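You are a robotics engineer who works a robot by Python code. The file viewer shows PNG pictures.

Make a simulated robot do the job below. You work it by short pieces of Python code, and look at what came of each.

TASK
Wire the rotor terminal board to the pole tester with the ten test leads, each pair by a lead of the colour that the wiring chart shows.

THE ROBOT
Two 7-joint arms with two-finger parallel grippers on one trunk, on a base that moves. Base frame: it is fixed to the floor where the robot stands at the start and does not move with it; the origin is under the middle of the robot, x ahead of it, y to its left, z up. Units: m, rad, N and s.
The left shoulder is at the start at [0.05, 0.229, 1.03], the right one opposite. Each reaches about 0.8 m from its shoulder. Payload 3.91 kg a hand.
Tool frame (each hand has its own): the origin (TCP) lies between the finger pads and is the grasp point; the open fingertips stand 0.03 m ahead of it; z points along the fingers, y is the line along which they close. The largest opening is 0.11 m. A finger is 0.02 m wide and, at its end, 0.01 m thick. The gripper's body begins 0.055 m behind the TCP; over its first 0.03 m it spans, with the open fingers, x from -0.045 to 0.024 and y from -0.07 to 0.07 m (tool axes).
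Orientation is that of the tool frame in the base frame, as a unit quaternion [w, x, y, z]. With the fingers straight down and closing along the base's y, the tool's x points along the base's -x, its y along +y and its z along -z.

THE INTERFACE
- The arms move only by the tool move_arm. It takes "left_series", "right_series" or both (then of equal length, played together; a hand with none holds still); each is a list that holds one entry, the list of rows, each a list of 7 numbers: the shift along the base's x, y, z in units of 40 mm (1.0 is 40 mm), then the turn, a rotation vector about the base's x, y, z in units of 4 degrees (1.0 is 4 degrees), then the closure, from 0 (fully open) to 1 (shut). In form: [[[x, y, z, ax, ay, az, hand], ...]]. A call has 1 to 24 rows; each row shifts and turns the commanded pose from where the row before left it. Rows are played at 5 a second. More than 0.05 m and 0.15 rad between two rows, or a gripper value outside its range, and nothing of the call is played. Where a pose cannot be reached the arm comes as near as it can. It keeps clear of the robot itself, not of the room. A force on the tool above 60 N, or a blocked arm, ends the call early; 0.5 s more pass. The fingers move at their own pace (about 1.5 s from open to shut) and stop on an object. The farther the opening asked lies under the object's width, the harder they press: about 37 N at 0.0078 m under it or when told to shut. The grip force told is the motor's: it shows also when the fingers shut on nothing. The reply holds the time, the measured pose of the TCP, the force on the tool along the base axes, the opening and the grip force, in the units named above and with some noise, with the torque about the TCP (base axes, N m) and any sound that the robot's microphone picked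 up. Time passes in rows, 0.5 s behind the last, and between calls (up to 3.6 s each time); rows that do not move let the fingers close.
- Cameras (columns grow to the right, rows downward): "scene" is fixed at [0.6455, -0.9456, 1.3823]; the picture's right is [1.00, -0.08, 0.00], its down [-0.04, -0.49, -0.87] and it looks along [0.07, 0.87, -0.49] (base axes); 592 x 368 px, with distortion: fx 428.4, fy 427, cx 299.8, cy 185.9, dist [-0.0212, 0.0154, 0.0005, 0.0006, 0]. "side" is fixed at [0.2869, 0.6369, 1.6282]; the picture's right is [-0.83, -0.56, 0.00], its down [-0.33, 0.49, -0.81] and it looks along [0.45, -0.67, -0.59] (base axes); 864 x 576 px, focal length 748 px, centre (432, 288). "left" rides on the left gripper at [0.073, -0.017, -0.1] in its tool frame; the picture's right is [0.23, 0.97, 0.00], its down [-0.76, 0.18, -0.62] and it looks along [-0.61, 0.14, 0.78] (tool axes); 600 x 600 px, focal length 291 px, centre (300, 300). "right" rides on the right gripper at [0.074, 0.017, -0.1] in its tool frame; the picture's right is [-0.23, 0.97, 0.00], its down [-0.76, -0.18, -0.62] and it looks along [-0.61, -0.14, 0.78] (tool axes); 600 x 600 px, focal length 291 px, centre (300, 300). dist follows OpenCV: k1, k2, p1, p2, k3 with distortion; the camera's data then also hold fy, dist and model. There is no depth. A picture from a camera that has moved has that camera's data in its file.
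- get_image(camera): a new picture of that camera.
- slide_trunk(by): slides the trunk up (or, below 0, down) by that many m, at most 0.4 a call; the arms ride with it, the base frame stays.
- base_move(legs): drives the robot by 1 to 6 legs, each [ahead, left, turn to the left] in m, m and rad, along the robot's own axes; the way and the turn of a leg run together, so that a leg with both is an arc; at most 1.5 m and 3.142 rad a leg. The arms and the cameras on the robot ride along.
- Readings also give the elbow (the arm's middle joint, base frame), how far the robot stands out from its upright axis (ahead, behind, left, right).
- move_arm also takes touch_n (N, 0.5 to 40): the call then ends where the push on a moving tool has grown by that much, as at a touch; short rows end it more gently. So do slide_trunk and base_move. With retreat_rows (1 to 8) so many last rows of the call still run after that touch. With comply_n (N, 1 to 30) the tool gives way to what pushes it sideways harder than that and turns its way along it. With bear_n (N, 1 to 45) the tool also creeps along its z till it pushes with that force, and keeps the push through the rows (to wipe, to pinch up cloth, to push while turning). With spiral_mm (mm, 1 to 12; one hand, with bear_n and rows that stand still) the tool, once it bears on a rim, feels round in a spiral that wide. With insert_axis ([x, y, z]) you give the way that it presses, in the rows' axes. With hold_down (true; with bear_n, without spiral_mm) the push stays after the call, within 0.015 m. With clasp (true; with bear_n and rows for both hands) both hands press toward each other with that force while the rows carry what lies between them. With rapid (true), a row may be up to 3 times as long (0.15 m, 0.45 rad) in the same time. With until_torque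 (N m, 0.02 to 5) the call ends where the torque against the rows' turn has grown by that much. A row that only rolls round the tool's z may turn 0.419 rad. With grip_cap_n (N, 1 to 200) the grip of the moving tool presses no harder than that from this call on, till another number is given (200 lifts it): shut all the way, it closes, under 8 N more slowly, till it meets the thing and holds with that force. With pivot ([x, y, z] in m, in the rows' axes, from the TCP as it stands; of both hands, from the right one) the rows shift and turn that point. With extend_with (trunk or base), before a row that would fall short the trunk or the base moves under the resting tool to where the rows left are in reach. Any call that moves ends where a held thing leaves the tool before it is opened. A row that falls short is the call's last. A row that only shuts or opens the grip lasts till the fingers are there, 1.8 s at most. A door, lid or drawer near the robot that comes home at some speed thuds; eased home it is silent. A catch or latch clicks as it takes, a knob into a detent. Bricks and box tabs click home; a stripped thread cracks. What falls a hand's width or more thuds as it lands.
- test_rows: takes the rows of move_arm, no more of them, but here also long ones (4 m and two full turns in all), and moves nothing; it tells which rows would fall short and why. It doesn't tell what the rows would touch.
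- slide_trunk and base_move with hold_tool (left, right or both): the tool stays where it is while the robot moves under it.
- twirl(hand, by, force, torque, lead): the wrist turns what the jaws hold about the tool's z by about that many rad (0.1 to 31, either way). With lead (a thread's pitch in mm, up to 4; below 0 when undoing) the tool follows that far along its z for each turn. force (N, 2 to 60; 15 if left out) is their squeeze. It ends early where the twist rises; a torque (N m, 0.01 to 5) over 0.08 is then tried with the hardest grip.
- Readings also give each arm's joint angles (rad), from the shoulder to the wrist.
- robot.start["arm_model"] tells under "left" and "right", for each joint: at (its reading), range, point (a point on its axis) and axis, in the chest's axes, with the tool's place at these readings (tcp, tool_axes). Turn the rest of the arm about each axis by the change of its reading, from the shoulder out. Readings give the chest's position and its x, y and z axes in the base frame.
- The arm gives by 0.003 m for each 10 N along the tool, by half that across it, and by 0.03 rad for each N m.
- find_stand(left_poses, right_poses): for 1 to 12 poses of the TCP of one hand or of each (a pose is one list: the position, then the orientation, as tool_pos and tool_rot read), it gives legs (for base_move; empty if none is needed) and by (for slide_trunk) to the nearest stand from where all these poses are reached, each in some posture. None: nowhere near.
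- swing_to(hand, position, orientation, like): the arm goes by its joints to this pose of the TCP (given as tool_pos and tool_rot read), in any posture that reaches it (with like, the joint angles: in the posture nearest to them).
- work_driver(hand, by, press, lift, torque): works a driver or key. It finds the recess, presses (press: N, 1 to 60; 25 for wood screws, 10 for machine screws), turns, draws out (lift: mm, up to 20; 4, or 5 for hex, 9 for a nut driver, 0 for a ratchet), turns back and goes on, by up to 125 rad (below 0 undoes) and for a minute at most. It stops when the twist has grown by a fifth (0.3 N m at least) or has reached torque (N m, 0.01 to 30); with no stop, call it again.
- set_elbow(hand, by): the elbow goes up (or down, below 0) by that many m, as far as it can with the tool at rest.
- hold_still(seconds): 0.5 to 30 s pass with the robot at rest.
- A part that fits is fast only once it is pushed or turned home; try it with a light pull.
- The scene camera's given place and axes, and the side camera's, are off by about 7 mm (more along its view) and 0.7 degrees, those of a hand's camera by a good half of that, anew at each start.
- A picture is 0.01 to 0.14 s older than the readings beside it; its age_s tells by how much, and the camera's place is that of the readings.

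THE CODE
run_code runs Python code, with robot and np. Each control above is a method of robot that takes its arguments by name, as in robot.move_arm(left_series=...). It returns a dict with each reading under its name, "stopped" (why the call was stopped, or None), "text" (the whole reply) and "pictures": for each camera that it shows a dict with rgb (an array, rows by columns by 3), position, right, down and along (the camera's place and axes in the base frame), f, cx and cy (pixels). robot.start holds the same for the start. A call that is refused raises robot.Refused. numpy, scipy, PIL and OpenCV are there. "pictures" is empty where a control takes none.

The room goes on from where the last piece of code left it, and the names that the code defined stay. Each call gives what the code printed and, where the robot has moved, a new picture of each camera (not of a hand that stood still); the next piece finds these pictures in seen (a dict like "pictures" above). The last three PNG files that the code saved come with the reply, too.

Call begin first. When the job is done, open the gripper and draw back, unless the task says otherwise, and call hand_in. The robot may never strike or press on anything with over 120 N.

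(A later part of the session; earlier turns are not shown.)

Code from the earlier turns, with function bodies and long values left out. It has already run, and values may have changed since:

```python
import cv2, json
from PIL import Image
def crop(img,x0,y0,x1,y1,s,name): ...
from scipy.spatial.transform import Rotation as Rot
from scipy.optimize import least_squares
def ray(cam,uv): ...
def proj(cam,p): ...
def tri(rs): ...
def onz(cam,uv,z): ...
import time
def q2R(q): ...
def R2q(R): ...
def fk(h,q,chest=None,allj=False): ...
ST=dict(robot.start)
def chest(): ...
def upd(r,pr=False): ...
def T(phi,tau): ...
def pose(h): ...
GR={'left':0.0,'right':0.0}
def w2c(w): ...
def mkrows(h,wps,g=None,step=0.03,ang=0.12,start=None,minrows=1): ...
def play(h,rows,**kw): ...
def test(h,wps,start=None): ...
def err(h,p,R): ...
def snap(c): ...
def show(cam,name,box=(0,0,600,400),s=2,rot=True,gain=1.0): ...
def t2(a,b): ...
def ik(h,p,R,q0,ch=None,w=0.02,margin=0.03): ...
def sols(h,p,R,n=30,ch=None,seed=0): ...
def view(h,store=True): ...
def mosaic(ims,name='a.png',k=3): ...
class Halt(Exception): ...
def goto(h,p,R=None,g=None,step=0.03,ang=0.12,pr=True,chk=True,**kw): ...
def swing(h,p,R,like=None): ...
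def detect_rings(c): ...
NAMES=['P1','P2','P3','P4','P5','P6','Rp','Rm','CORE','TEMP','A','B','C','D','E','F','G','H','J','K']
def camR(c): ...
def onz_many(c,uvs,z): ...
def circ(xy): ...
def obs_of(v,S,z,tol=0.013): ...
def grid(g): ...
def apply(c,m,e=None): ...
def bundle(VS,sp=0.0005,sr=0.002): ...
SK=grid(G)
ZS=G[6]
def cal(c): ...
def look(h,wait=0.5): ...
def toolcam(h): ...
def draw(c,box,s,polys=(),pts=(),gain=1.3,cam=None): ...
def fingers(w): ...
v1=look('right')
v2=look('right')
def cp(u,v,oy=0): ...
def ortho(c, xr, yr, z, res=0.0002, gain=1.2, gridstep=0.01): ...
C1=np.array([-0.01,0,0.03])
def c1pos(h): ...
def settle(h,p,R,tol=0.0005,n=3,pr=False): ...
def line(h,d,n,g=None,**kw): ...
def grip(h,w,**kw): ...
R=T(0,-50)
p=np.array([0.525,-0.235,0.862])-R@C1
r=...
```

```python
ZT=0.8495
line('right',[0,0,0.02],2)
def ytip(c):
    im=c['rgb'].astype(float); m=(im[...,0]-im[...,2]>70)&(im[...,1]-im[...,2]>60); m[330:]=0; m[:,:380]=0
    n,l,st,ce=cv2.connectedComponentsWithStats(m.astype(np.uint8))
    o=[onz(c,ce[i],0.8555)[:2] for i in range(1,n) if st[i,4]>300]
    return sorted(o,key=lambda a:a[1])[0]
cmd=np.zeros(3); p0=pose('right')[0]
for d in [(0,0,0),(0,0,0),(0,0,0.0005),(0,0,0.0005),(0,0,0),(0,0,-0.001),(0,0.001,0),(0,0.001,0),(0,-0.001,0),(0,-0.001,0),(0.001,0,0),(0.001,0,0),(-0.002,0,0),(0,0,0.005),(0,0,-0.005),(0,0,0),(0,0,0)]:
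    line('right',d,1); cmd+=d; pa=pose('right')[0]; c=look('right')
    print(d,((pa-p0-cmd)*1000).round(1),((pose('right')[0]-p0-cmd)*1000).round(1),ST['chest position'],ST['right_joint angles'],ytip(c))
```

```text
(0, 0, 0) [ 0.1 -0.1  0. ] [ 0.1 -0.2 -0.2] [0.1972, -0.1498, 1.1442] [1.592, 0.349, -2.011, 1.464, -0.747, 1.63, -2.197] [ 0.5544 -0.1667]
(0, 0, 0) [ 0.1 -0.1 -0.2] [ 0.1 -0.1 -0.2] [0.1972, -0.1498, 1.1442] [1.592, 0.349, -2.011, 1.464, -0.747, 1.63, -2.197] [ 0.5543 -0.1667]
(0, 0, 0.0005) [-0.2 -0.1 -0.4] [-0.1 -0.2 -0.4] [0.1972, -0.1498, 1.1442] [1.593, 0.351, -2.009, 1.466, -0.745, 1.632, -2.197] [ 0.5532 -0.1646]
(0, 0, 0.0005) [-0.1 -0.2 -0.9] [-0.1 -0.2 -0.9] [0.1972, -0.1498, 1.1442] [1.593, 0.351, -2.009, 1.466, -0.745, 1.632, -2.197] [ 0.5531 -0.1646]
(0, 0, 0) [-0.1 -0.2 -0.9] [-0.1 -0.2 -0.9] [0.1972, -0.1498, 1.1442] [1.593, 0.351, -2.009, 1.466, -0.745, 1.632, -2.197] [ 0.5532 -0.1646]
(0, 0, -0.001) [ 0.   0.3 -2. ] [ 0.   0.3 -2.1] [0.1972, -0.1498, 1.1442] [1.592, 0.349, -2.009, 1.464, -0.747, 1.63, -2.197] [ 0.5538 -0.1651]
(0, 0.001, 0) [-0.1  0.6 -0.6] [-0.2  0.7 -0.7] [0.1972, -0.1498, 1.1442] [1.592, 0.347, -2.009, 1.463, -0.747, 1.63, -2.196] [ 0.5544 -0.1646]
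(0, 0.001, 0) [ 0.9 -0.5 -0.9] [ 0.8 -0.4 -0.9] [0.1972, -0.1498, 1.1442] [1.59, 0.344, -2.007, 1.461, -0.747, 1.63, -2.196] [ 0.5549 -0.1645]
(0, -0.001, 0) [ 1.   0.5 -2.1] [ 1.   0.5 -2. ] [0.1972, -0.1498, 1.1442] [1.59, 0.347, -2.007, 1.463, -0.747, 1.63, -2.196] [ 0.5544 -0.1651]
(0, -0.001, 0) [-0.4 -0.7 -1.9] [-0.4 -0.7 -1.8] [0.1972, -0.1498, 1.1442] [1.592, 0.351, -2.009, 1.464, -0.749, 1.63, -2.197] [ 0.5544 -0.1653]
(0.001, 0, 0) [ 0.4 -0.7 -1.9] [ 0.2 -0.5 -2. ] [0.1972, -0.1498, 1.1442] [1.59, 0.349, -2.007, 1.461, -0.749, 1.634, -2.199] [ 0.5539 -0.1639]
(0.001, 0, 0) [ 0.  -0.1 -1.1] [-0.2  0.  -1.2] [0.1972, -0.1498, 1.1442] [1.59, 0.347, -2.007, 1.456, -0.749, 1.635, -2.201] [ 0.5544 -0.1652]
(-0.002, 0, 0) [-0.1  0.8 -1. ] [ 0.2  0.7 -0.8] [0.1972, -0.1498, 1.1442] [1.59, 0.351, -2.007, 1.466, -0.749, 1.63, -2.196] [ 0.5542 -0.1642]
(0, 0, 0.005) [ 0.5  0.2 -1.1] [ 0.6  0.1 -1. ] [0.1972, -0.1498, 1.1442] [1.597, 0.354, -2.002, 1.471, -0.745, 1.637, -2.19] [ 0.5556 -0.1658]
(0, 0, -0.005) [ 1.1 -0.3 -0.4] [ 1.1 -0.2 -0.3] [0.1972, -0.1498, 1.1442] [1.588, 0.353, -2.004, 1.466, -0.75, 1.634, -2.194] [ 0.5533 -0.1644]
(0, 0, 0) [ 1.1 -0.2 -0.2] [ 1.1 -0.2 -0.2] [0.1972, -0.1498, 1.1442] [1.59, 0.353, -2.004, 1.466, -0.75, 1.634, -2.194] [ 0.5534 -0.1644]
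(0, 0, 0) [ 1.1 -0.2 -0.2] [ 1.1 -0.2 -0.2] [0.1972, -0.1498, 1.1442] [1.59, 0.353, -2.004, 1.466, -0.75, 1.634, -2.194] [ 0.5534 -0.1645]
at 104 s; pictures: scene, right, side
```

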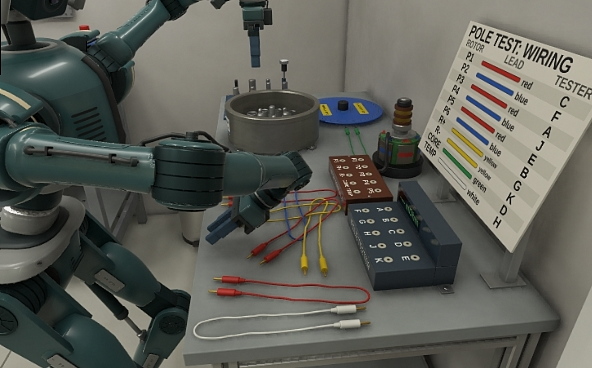

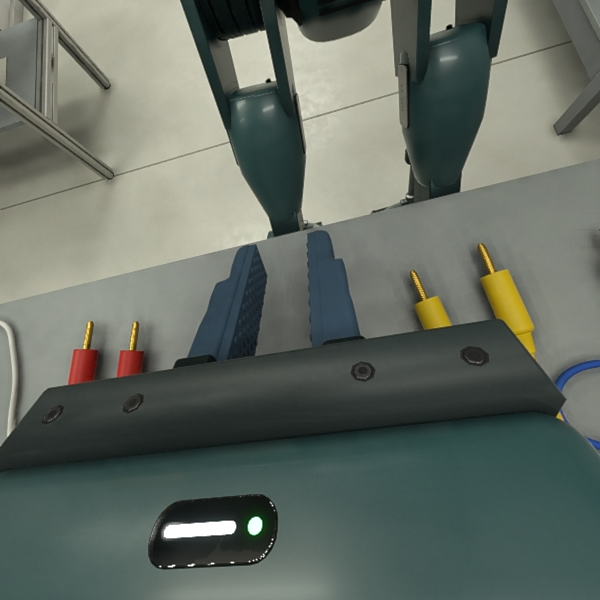

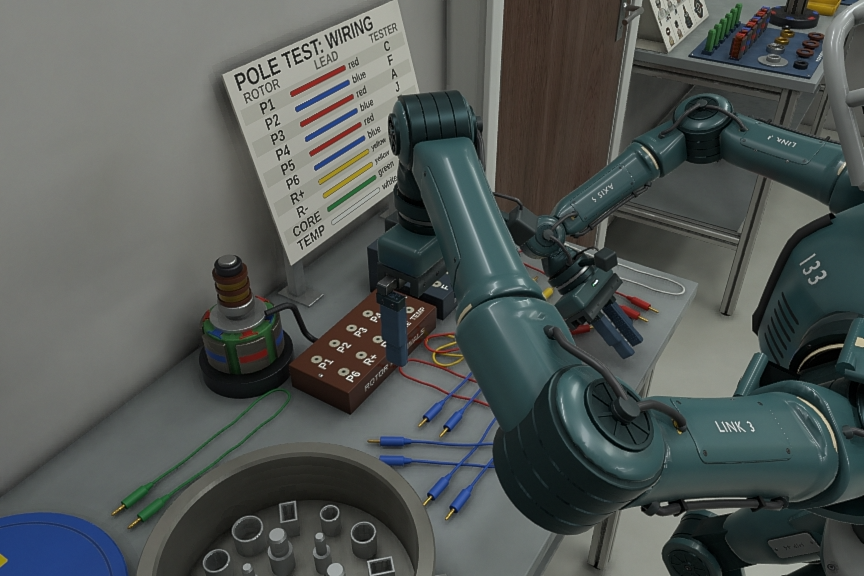

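```python
from scipy.optimize import minimize
def meas(h): return np.array(ST[h+'_tool_pos']),q2R(ST[h+'_tool_rot'])
E={}
def reset_est(h):
    p,R=meas(h); E[h]=dict(p=p,R=R,C=np.eye(3)*0.0008**2,vr=0.002**2)
for h in('left','right'): reset_est(h)
def pose(h): return E[h]['p'].copy(),E[h]['R'].copy()
def fuse(h,rows,stopped,kw):
    e=E[h]; rows=np.array(rows,float); pm,Rm=meas(h)
    d=rows[:,:3].sum(0)*0.04; dR=np.eye(3)
    for r in rows: dR=Rot.from_rotvec(np.radians(r[3:6]*4)).as_matrix()@dR
    ang=np.linalg.norm(Rot.from_matrix(dR).as_rotvec()); dist=np.linalg.norm(d)
    if any(k in kw for k in('spiral_mm','comply_n','bear_n','pivot')): reset_est(h); return
    if dist==0 and ang==0 and not stopped: return
    if stopped:
        if ang>0.01 or dist==0: reset_est(h); return
        u=d/dist; e['C']=e['C']+np.outer(u,u)*0.1**2+np.eye(3)*0.0002**2
    else:
        e['p']=e['p']+d; e['R']=dR@e['R']; e['C']=e['C']+np.eye(3)*(0.0001**2+(0.003*dist)**2+(0.0006*ang)**2); e['vr']+=(0.0002**2+(0.004*dist)**2+(0.002*ang)**2)
    F=np.linalg.norm(ST[h+'_force'])
    if not stopped and F>3: return
    K=e['C']@np.linalg.inv(e['C']+np.eye(3)*0.0008**2)
    e['p']=e['p']+K@(pm-e['p']); e['C']=(np.eye(3)-K)@e['C']
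    k=e['vr']/(e['vr']+0.002**2); rv=Rot.from_matrix(Rm@e['R'].T).as_rotvec()
    e['R']=Rot.from_rotvec(k*rv).as_matrix()@e['R']; e['vr']*=1-k
    if np.linalg.norm(pm-e['p'])>0.005 or np.linalg.norm(rv)>0.03:
        print('estimate reset',(pm-e['p'])*1000,np.degrees(rv)); reset_est(h)
def play(h,rows,**kw):
    r=None
    for i in range(0,len(rows),24):
        rr=rows[i:i+24]
        r=upd(robot.move_arm(**{h+'_series':[rr]},**kw))
        GR[h]=rr[-1][6]; fuse(h,rr,r['stopped'],kw)
        for ln in r['text'].split('\n'):
            if any(w in ln.lower() for w in('sound','heard','click','thud','short','microphone')): print('   >>',ln)
        if r['stopped']: break
    return r
def err(h,p,R):
    pm,Rm=meas(h); return pm-p, np.degrees(Rot.from_matrix(Rm@R.T).as_rotvec())
_sw=swing
def swing(h,p,R,like=None):
    r=_sw(h,p,R,like); reset_est(h); return r
def look(h,wait=0):
    if wait: upd(robot.hold_still(seconds=wait))
    c=snap(h); c['hand']=h; tp,tR=pose(h); tc=toolcam(h)
    c.update(raw=(c['position'],camR(c)),tp=tp,tR=tR,position=tp+tR@tc['position'],right=tR@tc['right'],down=tR@tc['down'],along=tR@tc['along'],w=ST[h+'_gripper_width'])
    return c
PARTS=[[(0,0.0009),(0.002,0.002),(0.019,0.002)],[(0.019,0.0058),(0.020,0.006),(0.050,0.006),(0.051,0.0054)],[(0.051,0.0042),(0.061,0.0028)]]
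_an=np.linspace(0,2*np.pi,20,endpoint=False)
def plug_hulls(c,tip,a,parts=PARTS):
    u=np.cross(a,[0.3,0.5,0.81]);u/=np.linalg.norm(u);v=np.cross(a,u); ring=np.outer(np.cos(_an),u)+np.outer(np.sin(_an),v)
    return [cv2.convexHull(proj(c,np.vstack([tip-s*a+r*ring for s,r in pt])).astype(np.float32))[:,0] for pt in parts]
def feat(rgb,col):
    im=rgb.astype(np.float32); R,Gn,B=im[...,0],im[...,1],im[...,2]; S=R+Gn+B+30
    gold=np.clip(((np.minimum(R,Gn)-B)/S-0.04)/0.10,0,1)
    if col=='red': f=((R-Gn)/S-0.08)/0.25
    elif col=='yellow': f=((np.minimum(R,Gn)-B)/S-0.06)/0.18
    elif col=='blue': f=((B-Gn)/S-0.06)/0.14
    elif col=='green': f=((Gn-R)/S-0.04)/0.16
    else:
        m=im.min(2); bg=cv2.medianBlur(m.astype(np.uint8),51).astype(np.float32); f=(m/(bg+1)-1.05)/0.2
    return np.maximum(np.clip(f,0,1),gold)
def finger_hulls(c,pad=0.0005):
    out=[]; w=c['w']
    for sg in(1,-1):
        for (z0,z1,t) in((0.008,0.03,0.0105),(-0.055,0.012,0.016)):
            pts=np.array([[x,sg*(w/2+y),z] for x in(-0.0105,0.0105) for y in(-pad,t+pad) for z in(z0,z1+pad)])
            out.append(cv2.convexHull(proj(c,pts@c['tR'].T+c['tp']).astype(np.float32))[:,0])
    pts=np.array([[x,y,z] for x in(-0.03,0.024) for y in(-0.07,0.07) for z in(-0.075,-0.055)])
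    out.append(cv2.convexHull(proj(c,pts@c['tR'].T+c['tp']).astype(np.float32))[:,0])
    return out
def rend(hulls,box,ss=4):
    m=np.zeros(((box[3]-box[1])*ss,(box[2]-box[0])*ss),np.uint8)
    for hl in hulls: cv2.fillConvexPoly(m,np.clip(((hl-box[:2]+.5)*ss-.5)*16,-1e6,1e6).astype(np.int32),255,cv2.LINE_AA,4)
    return cv2.resize(m,(box[2]-box[0],box[3]-box[1]),interpolation=cv2.INTER_AREA).astype(np.float32)/255
def hv(psi): return np.array([np.cos(np.radians(psi)),np.sin(np.radians(psi)),0])
def fit_generic(cs,col,fn,x0,scale,blurs=(4,1.5,0.7),marg=(25,10,6),parts=PARTS,prior=None):
    x=np.array(x0,float); fs=[feat(c['rgb'],col) for c in cs]
    for bl,mg in zip(blurs,marg):
        dat=[]
        for c,f in zip(cs,fs):
            hl=plug_hulls(c,*fn(x),parts); al=np.vstack(hl); H,W=f.shape
            box=np.array([max(0,al[:,0].min()-mg-4),max(0,al[:,1].min()-mg-4),min(W,al[:,0].max()+mg+4),min(H,al[:,1].max()+mg+4)]).astype(int)
            wgt=cv2.dilate((rend(hl,box)>0.2).astype(np.uint8),cv2.getStructuringElement(cv2.MORPH_ELLIPSE,(2*mg+1,2*mg+1))).astype(np.float32)
            vis=1-rend(finger_hulls(c),box) if 'w' in c else np.ones_like(wgt)
            dat.append((c,box,cv2.GaussianBlur(f[box[1]:box[3],box[0]:box[2]]*vis,(0,0),bl),wgt,vis))
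        def res(y):
            o=[((cv2.GaussianBlur(rend(plug_hulls(c,*fn(x+y*scale),parts),box)*vis,(0,0),np.hypot(bl,0.6))-f)*wgt).ravel() for c,box,f,wgt,vis in dat]
            if prior is not None: o.append((x+y*scale-x0)/prior)
            return np.concatenate(o)
        y=np.zeros(len(x))
        for it in range(12):
            r0=res(y); J=np.stack([(res(y+0.5*e)-res(y-0.5*e)) for e in np.eye(len(x))],1)
            dy=np.linalg.solve(J.T@J+1e-3*np.eye(len(x)),-J.T@r0); y=y+np.clip(dy,-6,6)
            if np.abs(dy).max()<0.03: break
        x=x+y*scale
    area=sum((d[2]*d[3]).sum() for d in dat)
    return x,float((r0**2).sum()/max(area,1))
ZP=ZT+0.006
def fit_table(c,col,tip,psi,**kw):
    fn=lambda x:(np.array([x[0],x[1],ZP])+0.03*hv(x[2]),hv(x[2]))
    m=np.array([tip[0],tip[1],ZP])-0.03*hv(psi)
    x,q=fit_generic([c],col,fn,[m[0],m[1],psi],np.array([0.0006,0.0006,1.5]),**kw)
    return fn(x)[0],x[2],q
def ov(c,plugs,s=5,half=70,gain=1.2,extra=(),pts=(),ctr=None):
    t,a=plugs[0]; u=proj(c,t-0.025*a if ctr is None else ctr); H,W=c['rgb'].shape[:2]
    x0=int(np.clip(u[0]-half,0,W-2*half));y0=int(np.clip(u[1]-half,0,H-2*half)); box=np.array([x0,y0,x0+2*half,y0+2*half])
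    im=draw(c,box,s,extra,pts,gain=gain)
    for t,a in plugs:
        for hl in plug_hulls(c,t,a): cv2.polylines(im,[(((hl-box[:2]+.5)*s-.5)*16).astype(np.int32)],True,(0,255,255),1,cv2.LINE_AA,4)
    return im
R=T(-9,-50)
goto('right',np.array([0.53,-0.235,0.92])-R@C1,R)
goto('right',np.array([0.565,-0.37,0.885])-R@C1,R,g=w2c(0.09))
c=look('right',0.5); t0=time.time()
f1=fit_table(c,'red',(0.525,-0.371),171); f2=fit_table(c,'red',(0.53,-0.338),171); print(f1,f2,time.time()-t0)
Image.fromarray(ov(c,[(f1[0],hv(f1[1])),(f2[0],hv(f2[1]))],s=6,half=90)).save('a.png')
```

```text
right err mm [-1.1  0.4 -1.6] deg [-0.09 -0.41 -0.09] q [1.695, 0.452, -1.976, 1.557, -0.651, 1.597, -2.059] F [0.2, 0.1, 0.5]
right err mm [ 0.6  2.1 -0.5] deg [ 0.08 -0.27 -0.29] q [1.655, 0.658, -2.077, 1.407, -0.791, 1.751, -2.37] F [-0.1, 0.0, -0.1]
(array([ 0.5254, -0.3718,  0.8555]), np.float64(170.6852318412323), 0.027557143941521645) (array([ 0.531 , -0.339 ,  0.8555]), np.float64(170.4690882179165), 0.02866959385573864) 0.3038651943206787
at 107 s; pictures: scene, right, side, a.png
```

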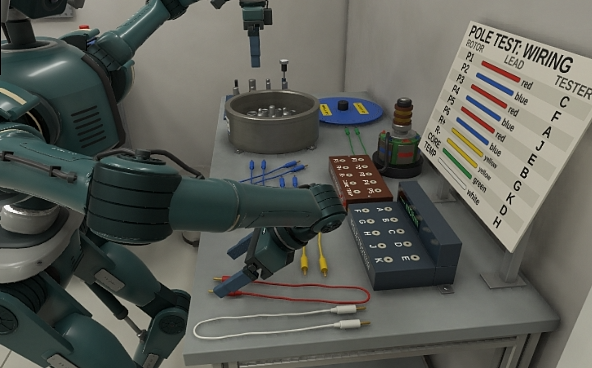

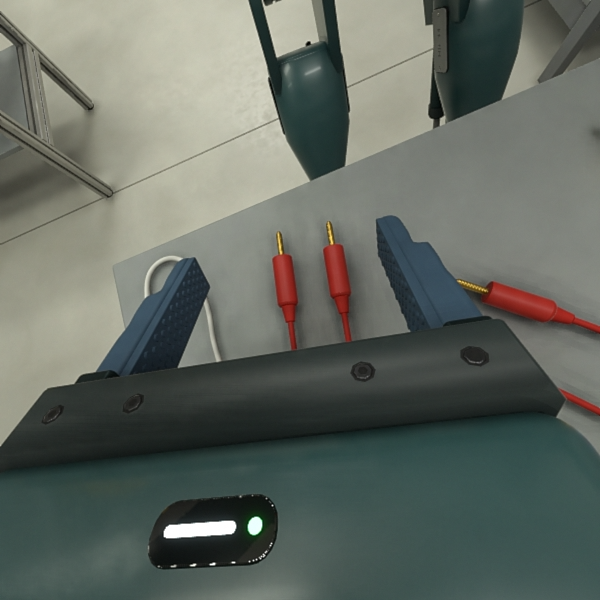

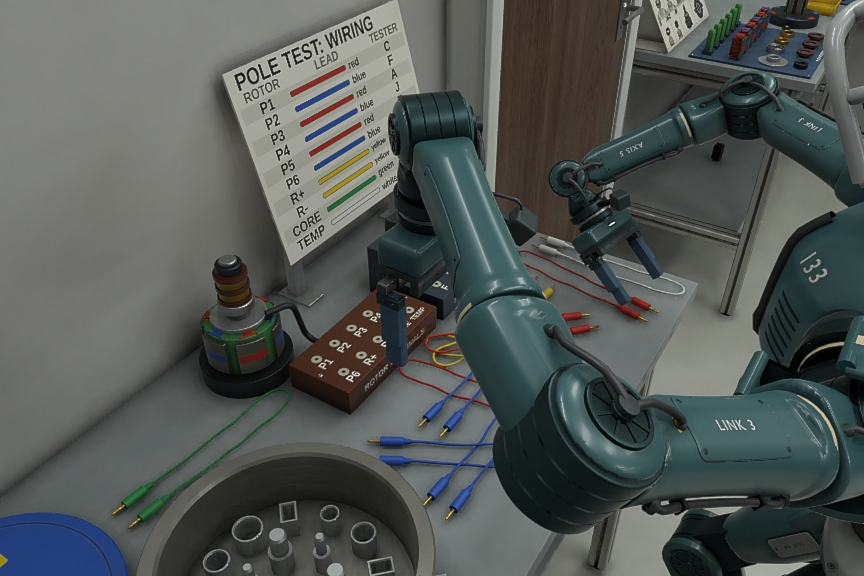

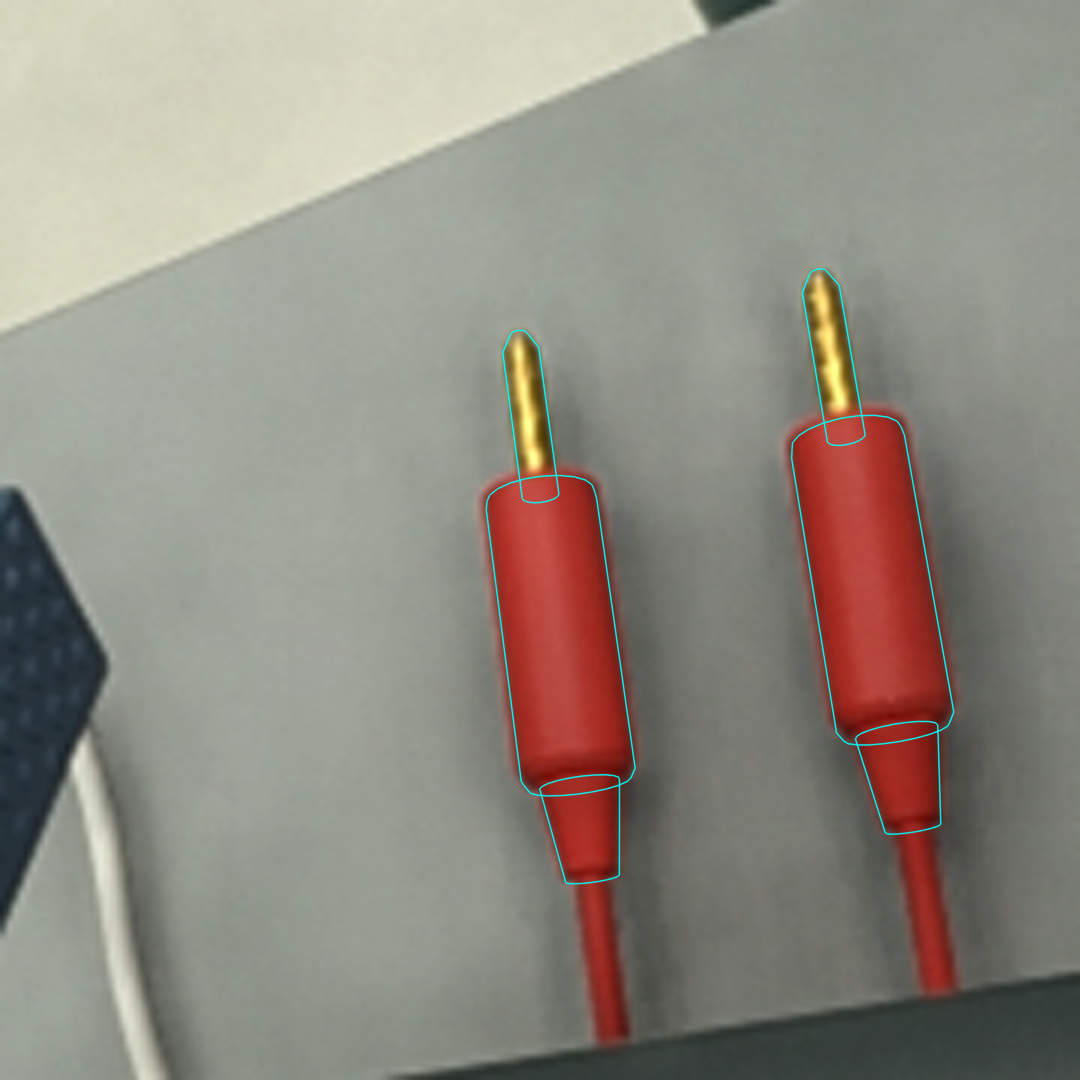

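```python
PARTS[:]=[[(0,0.0009),(0.002,0.002),(0.018,0.002)],[(0.018,0.0061),(0.019,0.0064),(0.0485,0.0064),(0.050,0.0056)],[(0.050,0.0044),(0.060,0.0028)]]
ZP=ZT+0.0063
def pick_pose(tip,psi,th=40,sg=0.037,clear=0.0008):
    R=T(psi-180,th-90); c1=np.array([tip[0],tip[1],ZT+clear])-sg*hv(psi)
    return c1-R@C1,R
def lineto(h,p,R=None,step=0.004,**kw):
    return play(h,mkrows(h,[(p,R)],None,step,0.05),**kw)
h='right'
tip,psi,_=fit_table(c,'red',f1[0],f1[1])
p,R=pick_pose(tip,psi)
goto(h,p+[0,0,0.02],R,g=w2c(0.026)); grip(h,0.026)
c=look(h); tip,psi,qq=fit_table(c,'red',tip,psi); print(tip,psi,qq)
a=ov(c,[(tip,hv(psi))])
p,R=pick_pose(tip,psi)
lineto(h,p+[0,0,0.004],R)
r=lineto(h,p,R,step=0.001,touch_n=3)
c=look(h); tip,psi,qq=fit_table(c,'red',tip,psi); print(tip,psi,qq,'in tool',c['tR'].T@(tip-c['tp']),c['tR'].T@hv(psi), c1pos(h),ST[h+'_force'])
Image.fromarray(np.hstack([a,ov(c,[(tip,hv(psi))])])).save('a.png')
```

```text
right err mm [-0.6  1.1  0.3] deg [0.06 0.2  0.19] q [1.621, 0.667, -2.082, 1.391, -0.813, 1.745, -2.398] F [0.3, -0.4, -0.4]
[ 0.5264 -0.3723  0.8558] 170.57822074626972 0.026164397597312927
[ 0.5272 -0.3706  0.8558] 170.4398696268199 0.028247125446796417 in tool [0.0175 0.0019 0.0544] [0.6423 0.0034 0.7665] [ 0.5628 -0.3785  0.8504] [-0.2, -0.9, 0.3]
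at 111 s; pictures: scene, right, side, a.png
```

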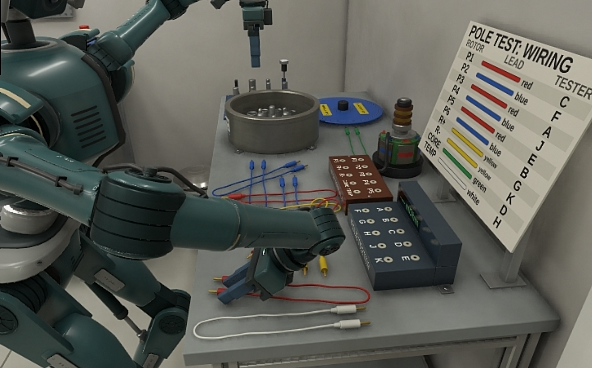

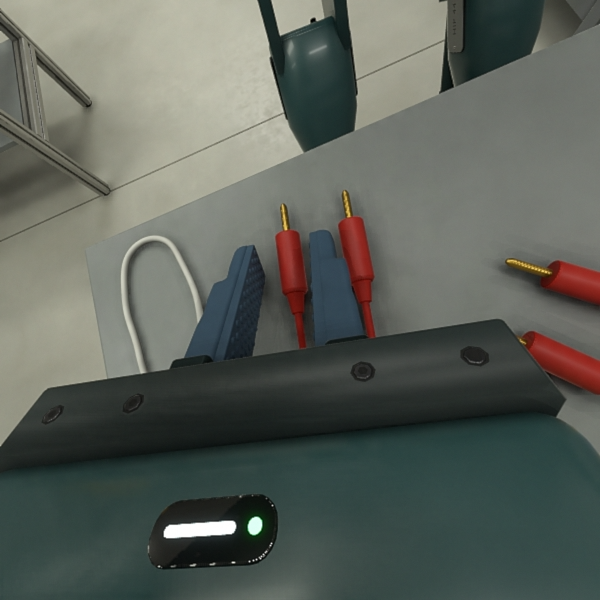

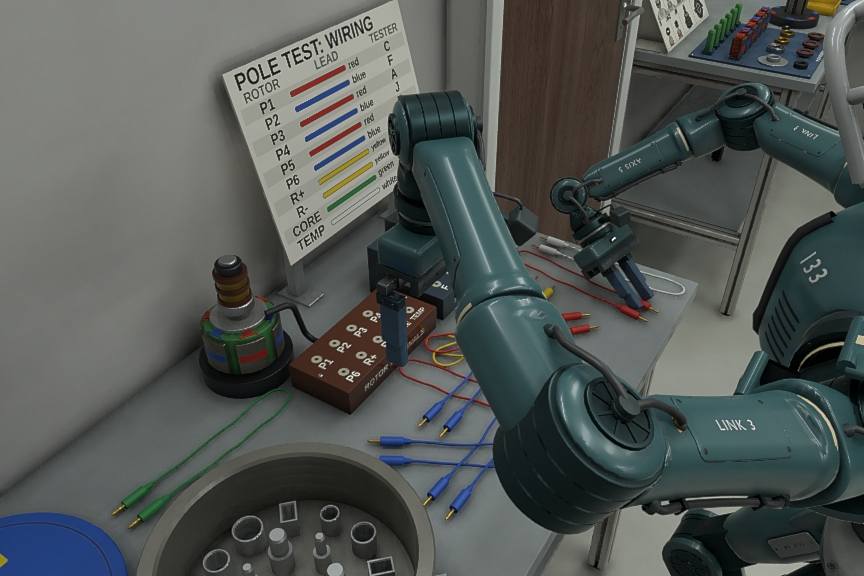

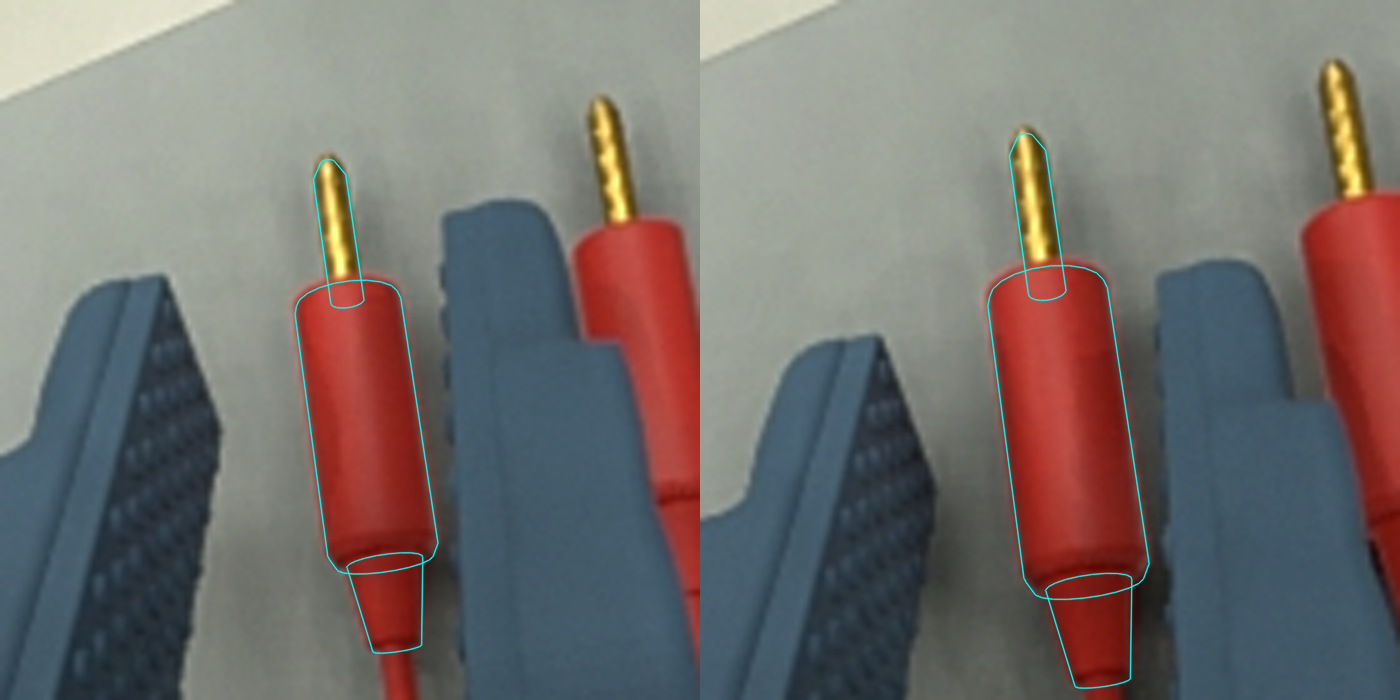

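```python
for i in range(3):
    off=c['tR'].T@(tip-c['tp'])
    if abs(off[1])<0.0006: break
    line(h,c['tR'][:,1]*off[1],1)
    c=look(h); tip,psi,qq=fit_table(c,'red',tip,psi); print(tip,psi,qq,'in tool',c['tR'].T@(tip-c['tp']),meas(h)[0]-pose(h)[0])
tipT=c['tR'].T@(tip-c['tp']); aT=c['tR'].T@hv(psi)
r=grip(h,0.0); print(ST[h+'_gripper_width'],ST[h+'_grip_force'],ST[h+'_force'])
c=look(h); tip2,psi2,qq=fit_table(c,'red',tip,psi); print('closed',c['tR'].T@(tip2-c['tp']),c['tR'].T@hv(psi2))
a=ov(c,[(tip2,hv(psi2))])
tipT=c['tR'].T@(tip2-c['tp']); aT=c['tR'].T@hv(psi2)
line(h,[0,0,0.05],5); print(ST[h+'_gripper_width'],ST[h+'_grip_force'],ST[h+'_force'])
c=look(h)
Image.fromarray(np.hstack([a,ov(c,[(c['tp']+c['tR']@tipT,c['tR']@aT)])])).save('a.png')
```

```text
[ 0.5267 -0.371   0.8558] 170.44316329574266 0.026629235595464706 in tool [ 0.0176 -0.0003  0.0545] [-0.0016 -0.0006 -0.0002]
0.0115 36.5 [-0.6, -0.4, 0.8]
closed [0.0176 0.0002 0.0545] [ 0.6419 -0.0017  0.7668]
0.0115 36.7 [-0.4, -0.5, 0.5]
at 114 s; pictures: scene, right, side, a.png
```

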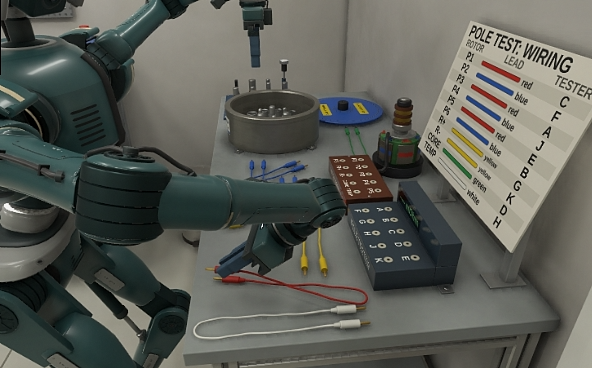

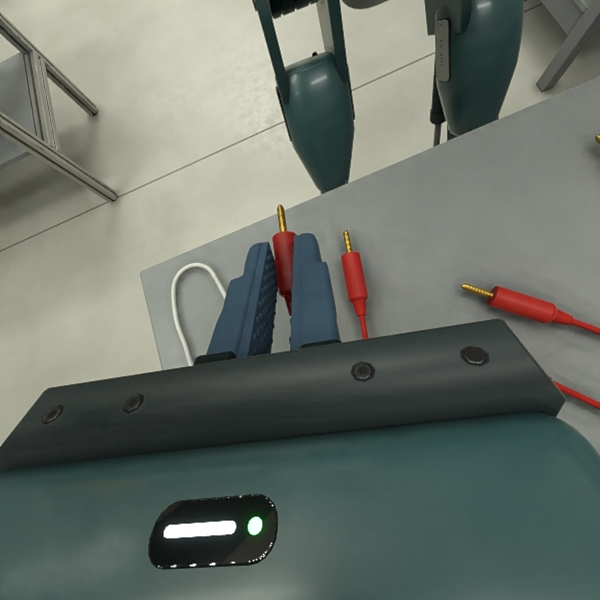

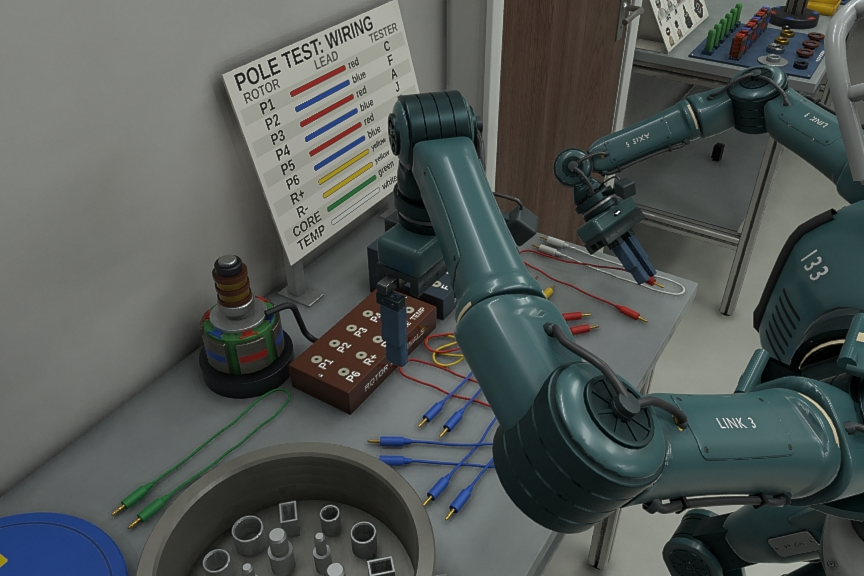

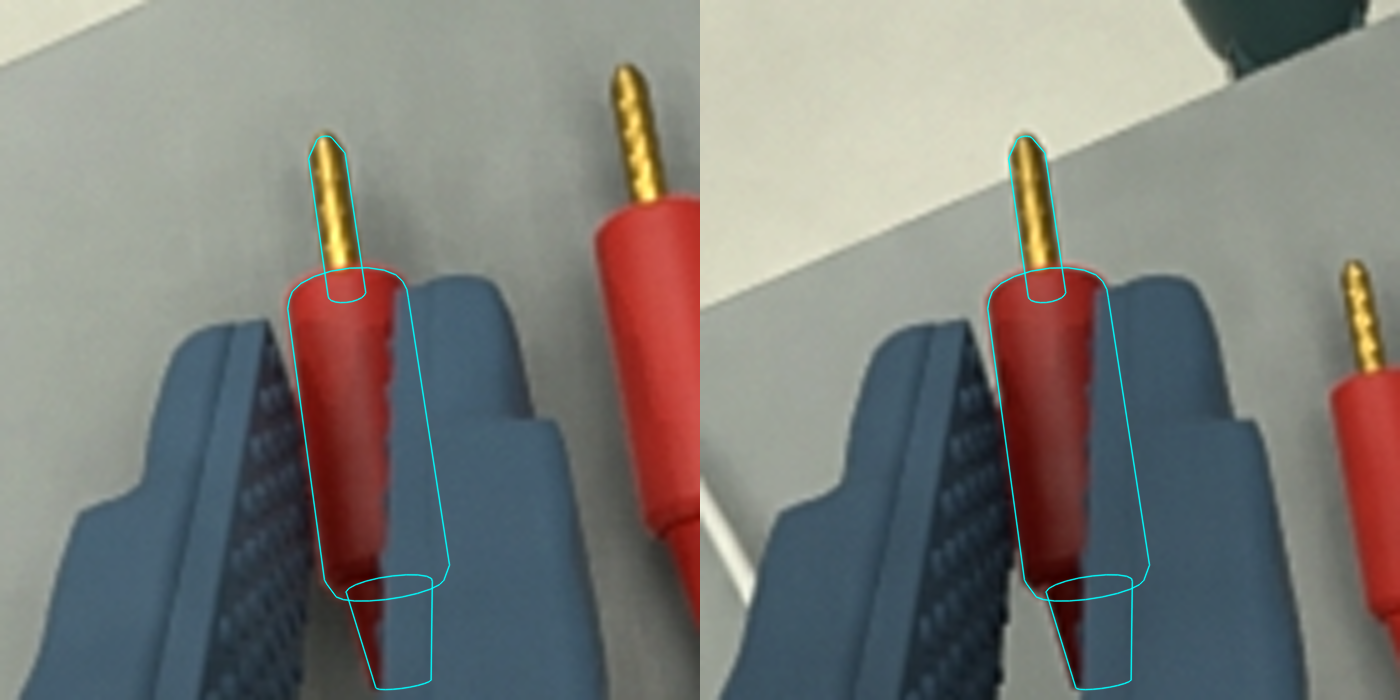

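```python
HELD={}
HELD['right']=dict(tip=tipT,a=aT,col='red')
def rot_between(u,v):
    ax=np.cross(u,v); s=np.linalg.norm(ax)
    return np.eye(3) if s<1e-9 else Rot.from_rotvec(ax/s*np.arctan2(s,u@v)).as_matrix()
def held_pose(h,tip,phi,pitch=90):
    H=HELD[h]; th=np.degrees(np.arctan2(H['a'][0],H['a'][2]))
    R=T(phi,th-90+pitch); want=-np.cos(np.radians(pitch))*hv(phi)+np.sin(np.radians(pitch))*np.array([0,0,-1])
    R=rot_between(R@H['a'],want)@R
    return np.array(tip,float)-R@H['tip'],R
def tip_now(h):
    p,R=pose(h); return p+R@HELD[h]['tip']
def path(h,wps,step=0.015,ang=0.08,chk=True,**kw):
    if chk:
        t=test(h,wps)
        if 'every row is in reach' not in t: raise Halt(t)
    r=play(h,mkrows(h,wps,None,step,ang),**kw)
    print(h,'at',pose(h)[0],'q',ST[h+'_joint angles'],'F',ST[h+'_force'],'w',ST[h+'_gripper_width'])
    if r['stopped']: raise Halt(r['stopped'])
    return r
goto('left',[0.50,0.50,1.10],T(30,0))
path(h,[held_pose(h,[0.58,-0.38,0.93],-9,20),held_pose(h,[0.68,-0.37,0.95],0,60),held_pose(h,[0.76,-0.36,0.96],0,90)])
```

```text
Traceback (most recent call last):
  File "code22", line 22, in <module>
    goto('left',[0.50,0.50,1.10],T(30,0))
    ~~~~^^^^^^^^^^^^^^^^^^^^^^^^^^^^^^^^^
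  File "code11", line 7, in goto
    if 'every row is in reach' not in t: raise Halt(t)
                                         ^^^^^^^^^^^^^
Halt: left hand would fall short: row 6, 7, 8 (row 6: joint 1, 6 at its end (1 is at the shoulder); short by 0.03 m and 0.035 rad; another posture of the arm reaches the last pose; with extend_with the robot looks for a place from which the rows are in reach)
at 114 s; pictures: scene, side
```

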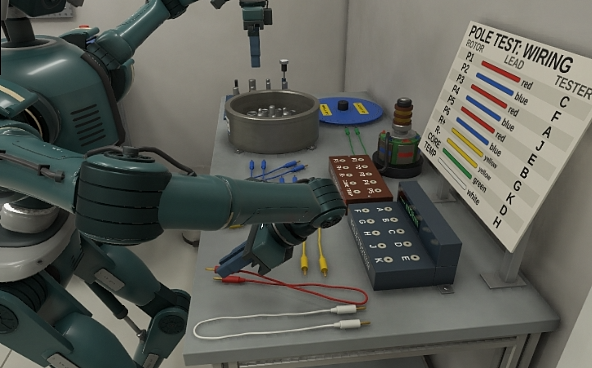

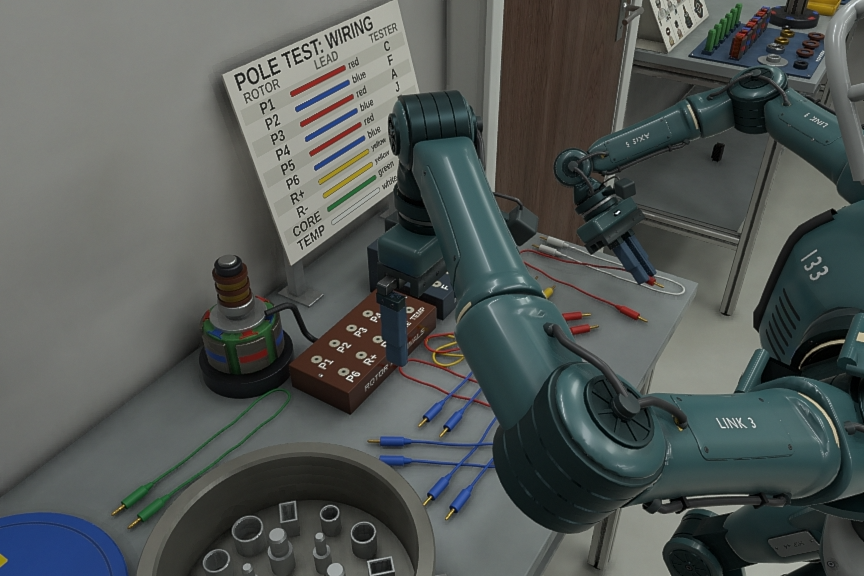

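```python
for p,R in [([0.60,0.42,1.08],T(30,20)),([0.60,0.36,1.08],T(20,20))]:
    t=test('left',[(p,R)]); print(t)
    if 'every' in t: goto('left',p,R); break
path(h,[held_pose(h,[0.58,-0.38,0.93],-9,20),held_pose(h,[0.68,-0.37,0.95],0,60),held_pose(h,[0.76,-0.36,0.96],0,90)])
```

```text
every row is in reach
left err mm [ 0.1  3.3 -1.7] deg [-0.05  0.07  0.24] q [2.206, 1.59, -1.852, 1.649, -1.747, 1.632, -2.587] F [0.5, -0.4, 0.7]
right at [ 0.7381 -0.3613  1.0139] q [1.984, 0.864, -2.049, 1.984, -2.086, 1.031, -1.831] F [-0.7, -0.5, -0.1] w 0.0114
at 121 s; pictures: scene, right, left, side
```

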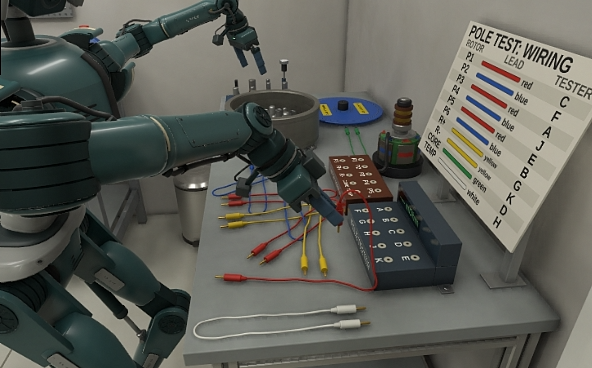

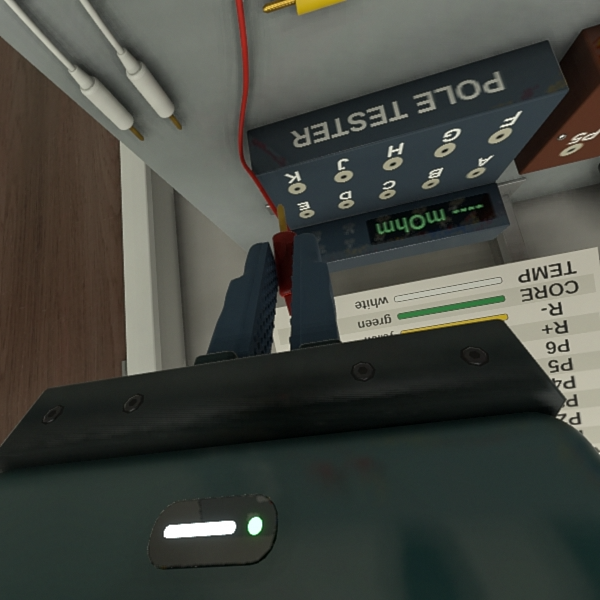

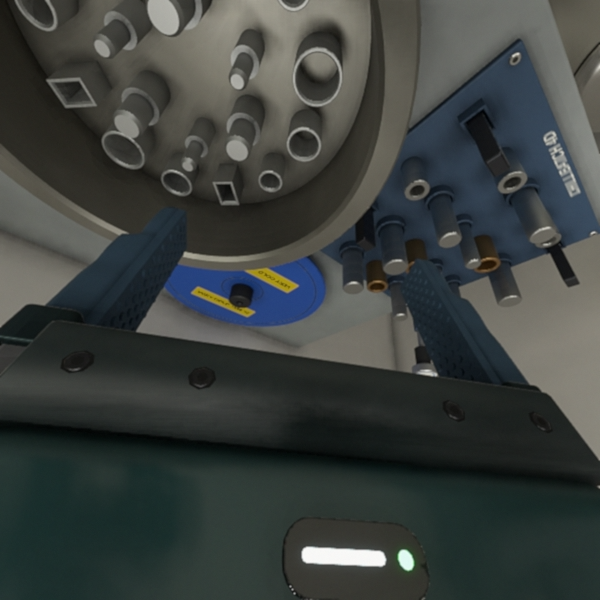

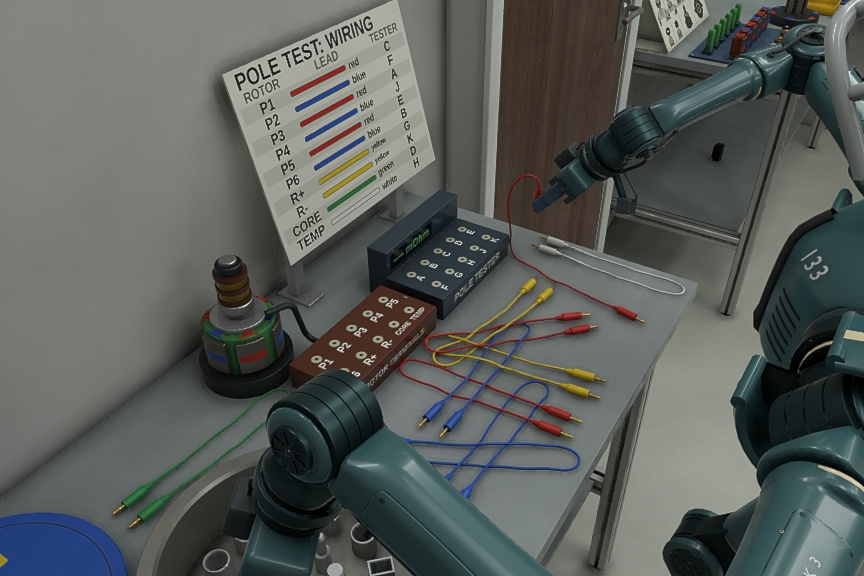

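```python
def rings2(c,thr=None):
    g=c['rgb'].astype(np.float32).min(2); big=cv2.resize(g,None,fx=4,fy=4,interpolation=cv2.INTER_CUBIC); out={}
    for k in NAMES:
        if (SK[k]-c['position'])@c['along']<0.03: continue
        el=proj(c,SK[k]+0.013*np.c_[np.cos(_an),np.sin(_an),0*_an]); x0,y0=el.min(0).astype(int); x1,y1=el.max(0).astype(int)+2
        if x0<0 or y0<0 or x1>g.shape[1] or y1>g.shape[0]: continue
        sub=big[y0*4:y1*4,x0*4:x1*4]; lo,hi=np.percentile(sub,20),np.percentile(sub,88)
        if hi-lo<25: continue
        cs,_=cv2.findContours((sub>(lo+hi)/2).astype(np.uint8),cv2.RETR_EXTERNAL,cv2.CHAIN_APPROX_NONE)
        for cn in cs:
            if len(cn)<60: continue
            pts=(cn[:,0,:]+.5)/4-.5+[x0,y0]; xy=onz_many(c,pts,ZS)[:,:2]; cc,r,sd=circ(xy)
            if 0.0070<r<0.0088 and sd<0.00032 and np.linalg.norm(cc-SK[k][:2])<0.008: out[k]=proj(c,np.r_[cc,ZS])
    return out
def shifted(c,e):
    dR=Rot.from_rotvec(e[3:]).as_matrix(); d=dict(c)
    d.update(position=c['tp']+dR@(c['position']-c['tp'])+e[:3],right=dR@c['right'],down=dR@c['down'],along=dR@c['along'],tp=c['tp']+e[:3],tR=dR@c['tR']); return d
def localize(c,pr=True):
    o=rings2(c); ks=list(o)
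    if not ks: 
        if pr: print('no rings')
        return c,o
    U=np.array([o[k] for k in ks]); X=np.array([SK[k] for k in ks])
    f=lambda e: np.r_[((np.atleast_2d(proj(shifted(c,e),X))-U)/0.25).ravel(),e/np.r_[[0.0012]*3,[0.002]*3]]
    s=least_squares(f,np.zeros(6),x_scale=0.001,loss='soft_l1')
    if pr: print('loc',ks,'d mm',(s.x[:3]*1000).round(1),'deg',np.degrees(s.x[3:]).round(2),'rms px',(0.25*np.sqrt(np.mean(s.fun[:-6]**2))).round(2))
    return shifted(c,s.x),o
def sock_polys(ks,r=0.008):
    an=np.linspace(0,2*np.pi,30); return [(SK[k]+rr*np.c_[np.cos(an),np.sin(an),0*an],(0,255,0)) for k in ks for rr in(r,)]
def check(h,k,pr=True):
    c,o=localize(look(h),pr); H=HELD[h]; t=c['tp']+c['tR']@H['tip']; a=c['tR']@H['a']
    if pr: print('tip-socket mm',((t-SK[k])*1000).round(1),'axis',a.round(3),'F',ST[h+'_force'],'w',ST[h+'_gripper_width'])
    return c,t,a,ov(c,[(t,a)],s=6,half=55,gain=1.6,extra=sock_polys([k]),pts=[(SK[k],(255,0,255))],ctr=t+[0,0,0.005])
k='E'
path(h,[held_pose(h,[0.86,-0.357,0.95],0),held_pose(h,SK[k]+[0,0,0.02],0)],step=0.01)
c,t,a,im1=check(h,k)
line(h,SK[k]+[0,0,0.006]-t,4)
c,t,a,im2=check(h,k)
Image.fromarray(np.hstack([im1,im2])).save('a.png')
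```

```text
right at [ 0.8814 -0.3562  0.9666] q [1.74, 0.532, -1.995, 1.276, -1.922, 0.81, -2.149] F [0.0, 0.5, -0.4] w 0.0114
loc ['B', 'C', 'D', 'J', 'K'] d mm [-0.4  0.4 -0.2] deg [-0.04 -0.03 -0.12] rms px 0.14
tip-socket mm [-0.3  1.  19.5] axis [ 0.002 -0.001 -1.   ] F [0.0, 0.5, -0.4] w 0.0114
loc ['B', 'C', 'D', 'H', 'J', 'K'] d mm [ 0.2 -0.7 -0.3] deg [-0.06 -0.05 -0.12] rms px 0.11
tip-socket mm [ 0.6 -1.1  5.4] axis [ 0.004 -0.002 -1.   ] F [0.1, -0.5, -0.6] w 0.0114
at 132 s; pictures: scene, right, side, a.png
```

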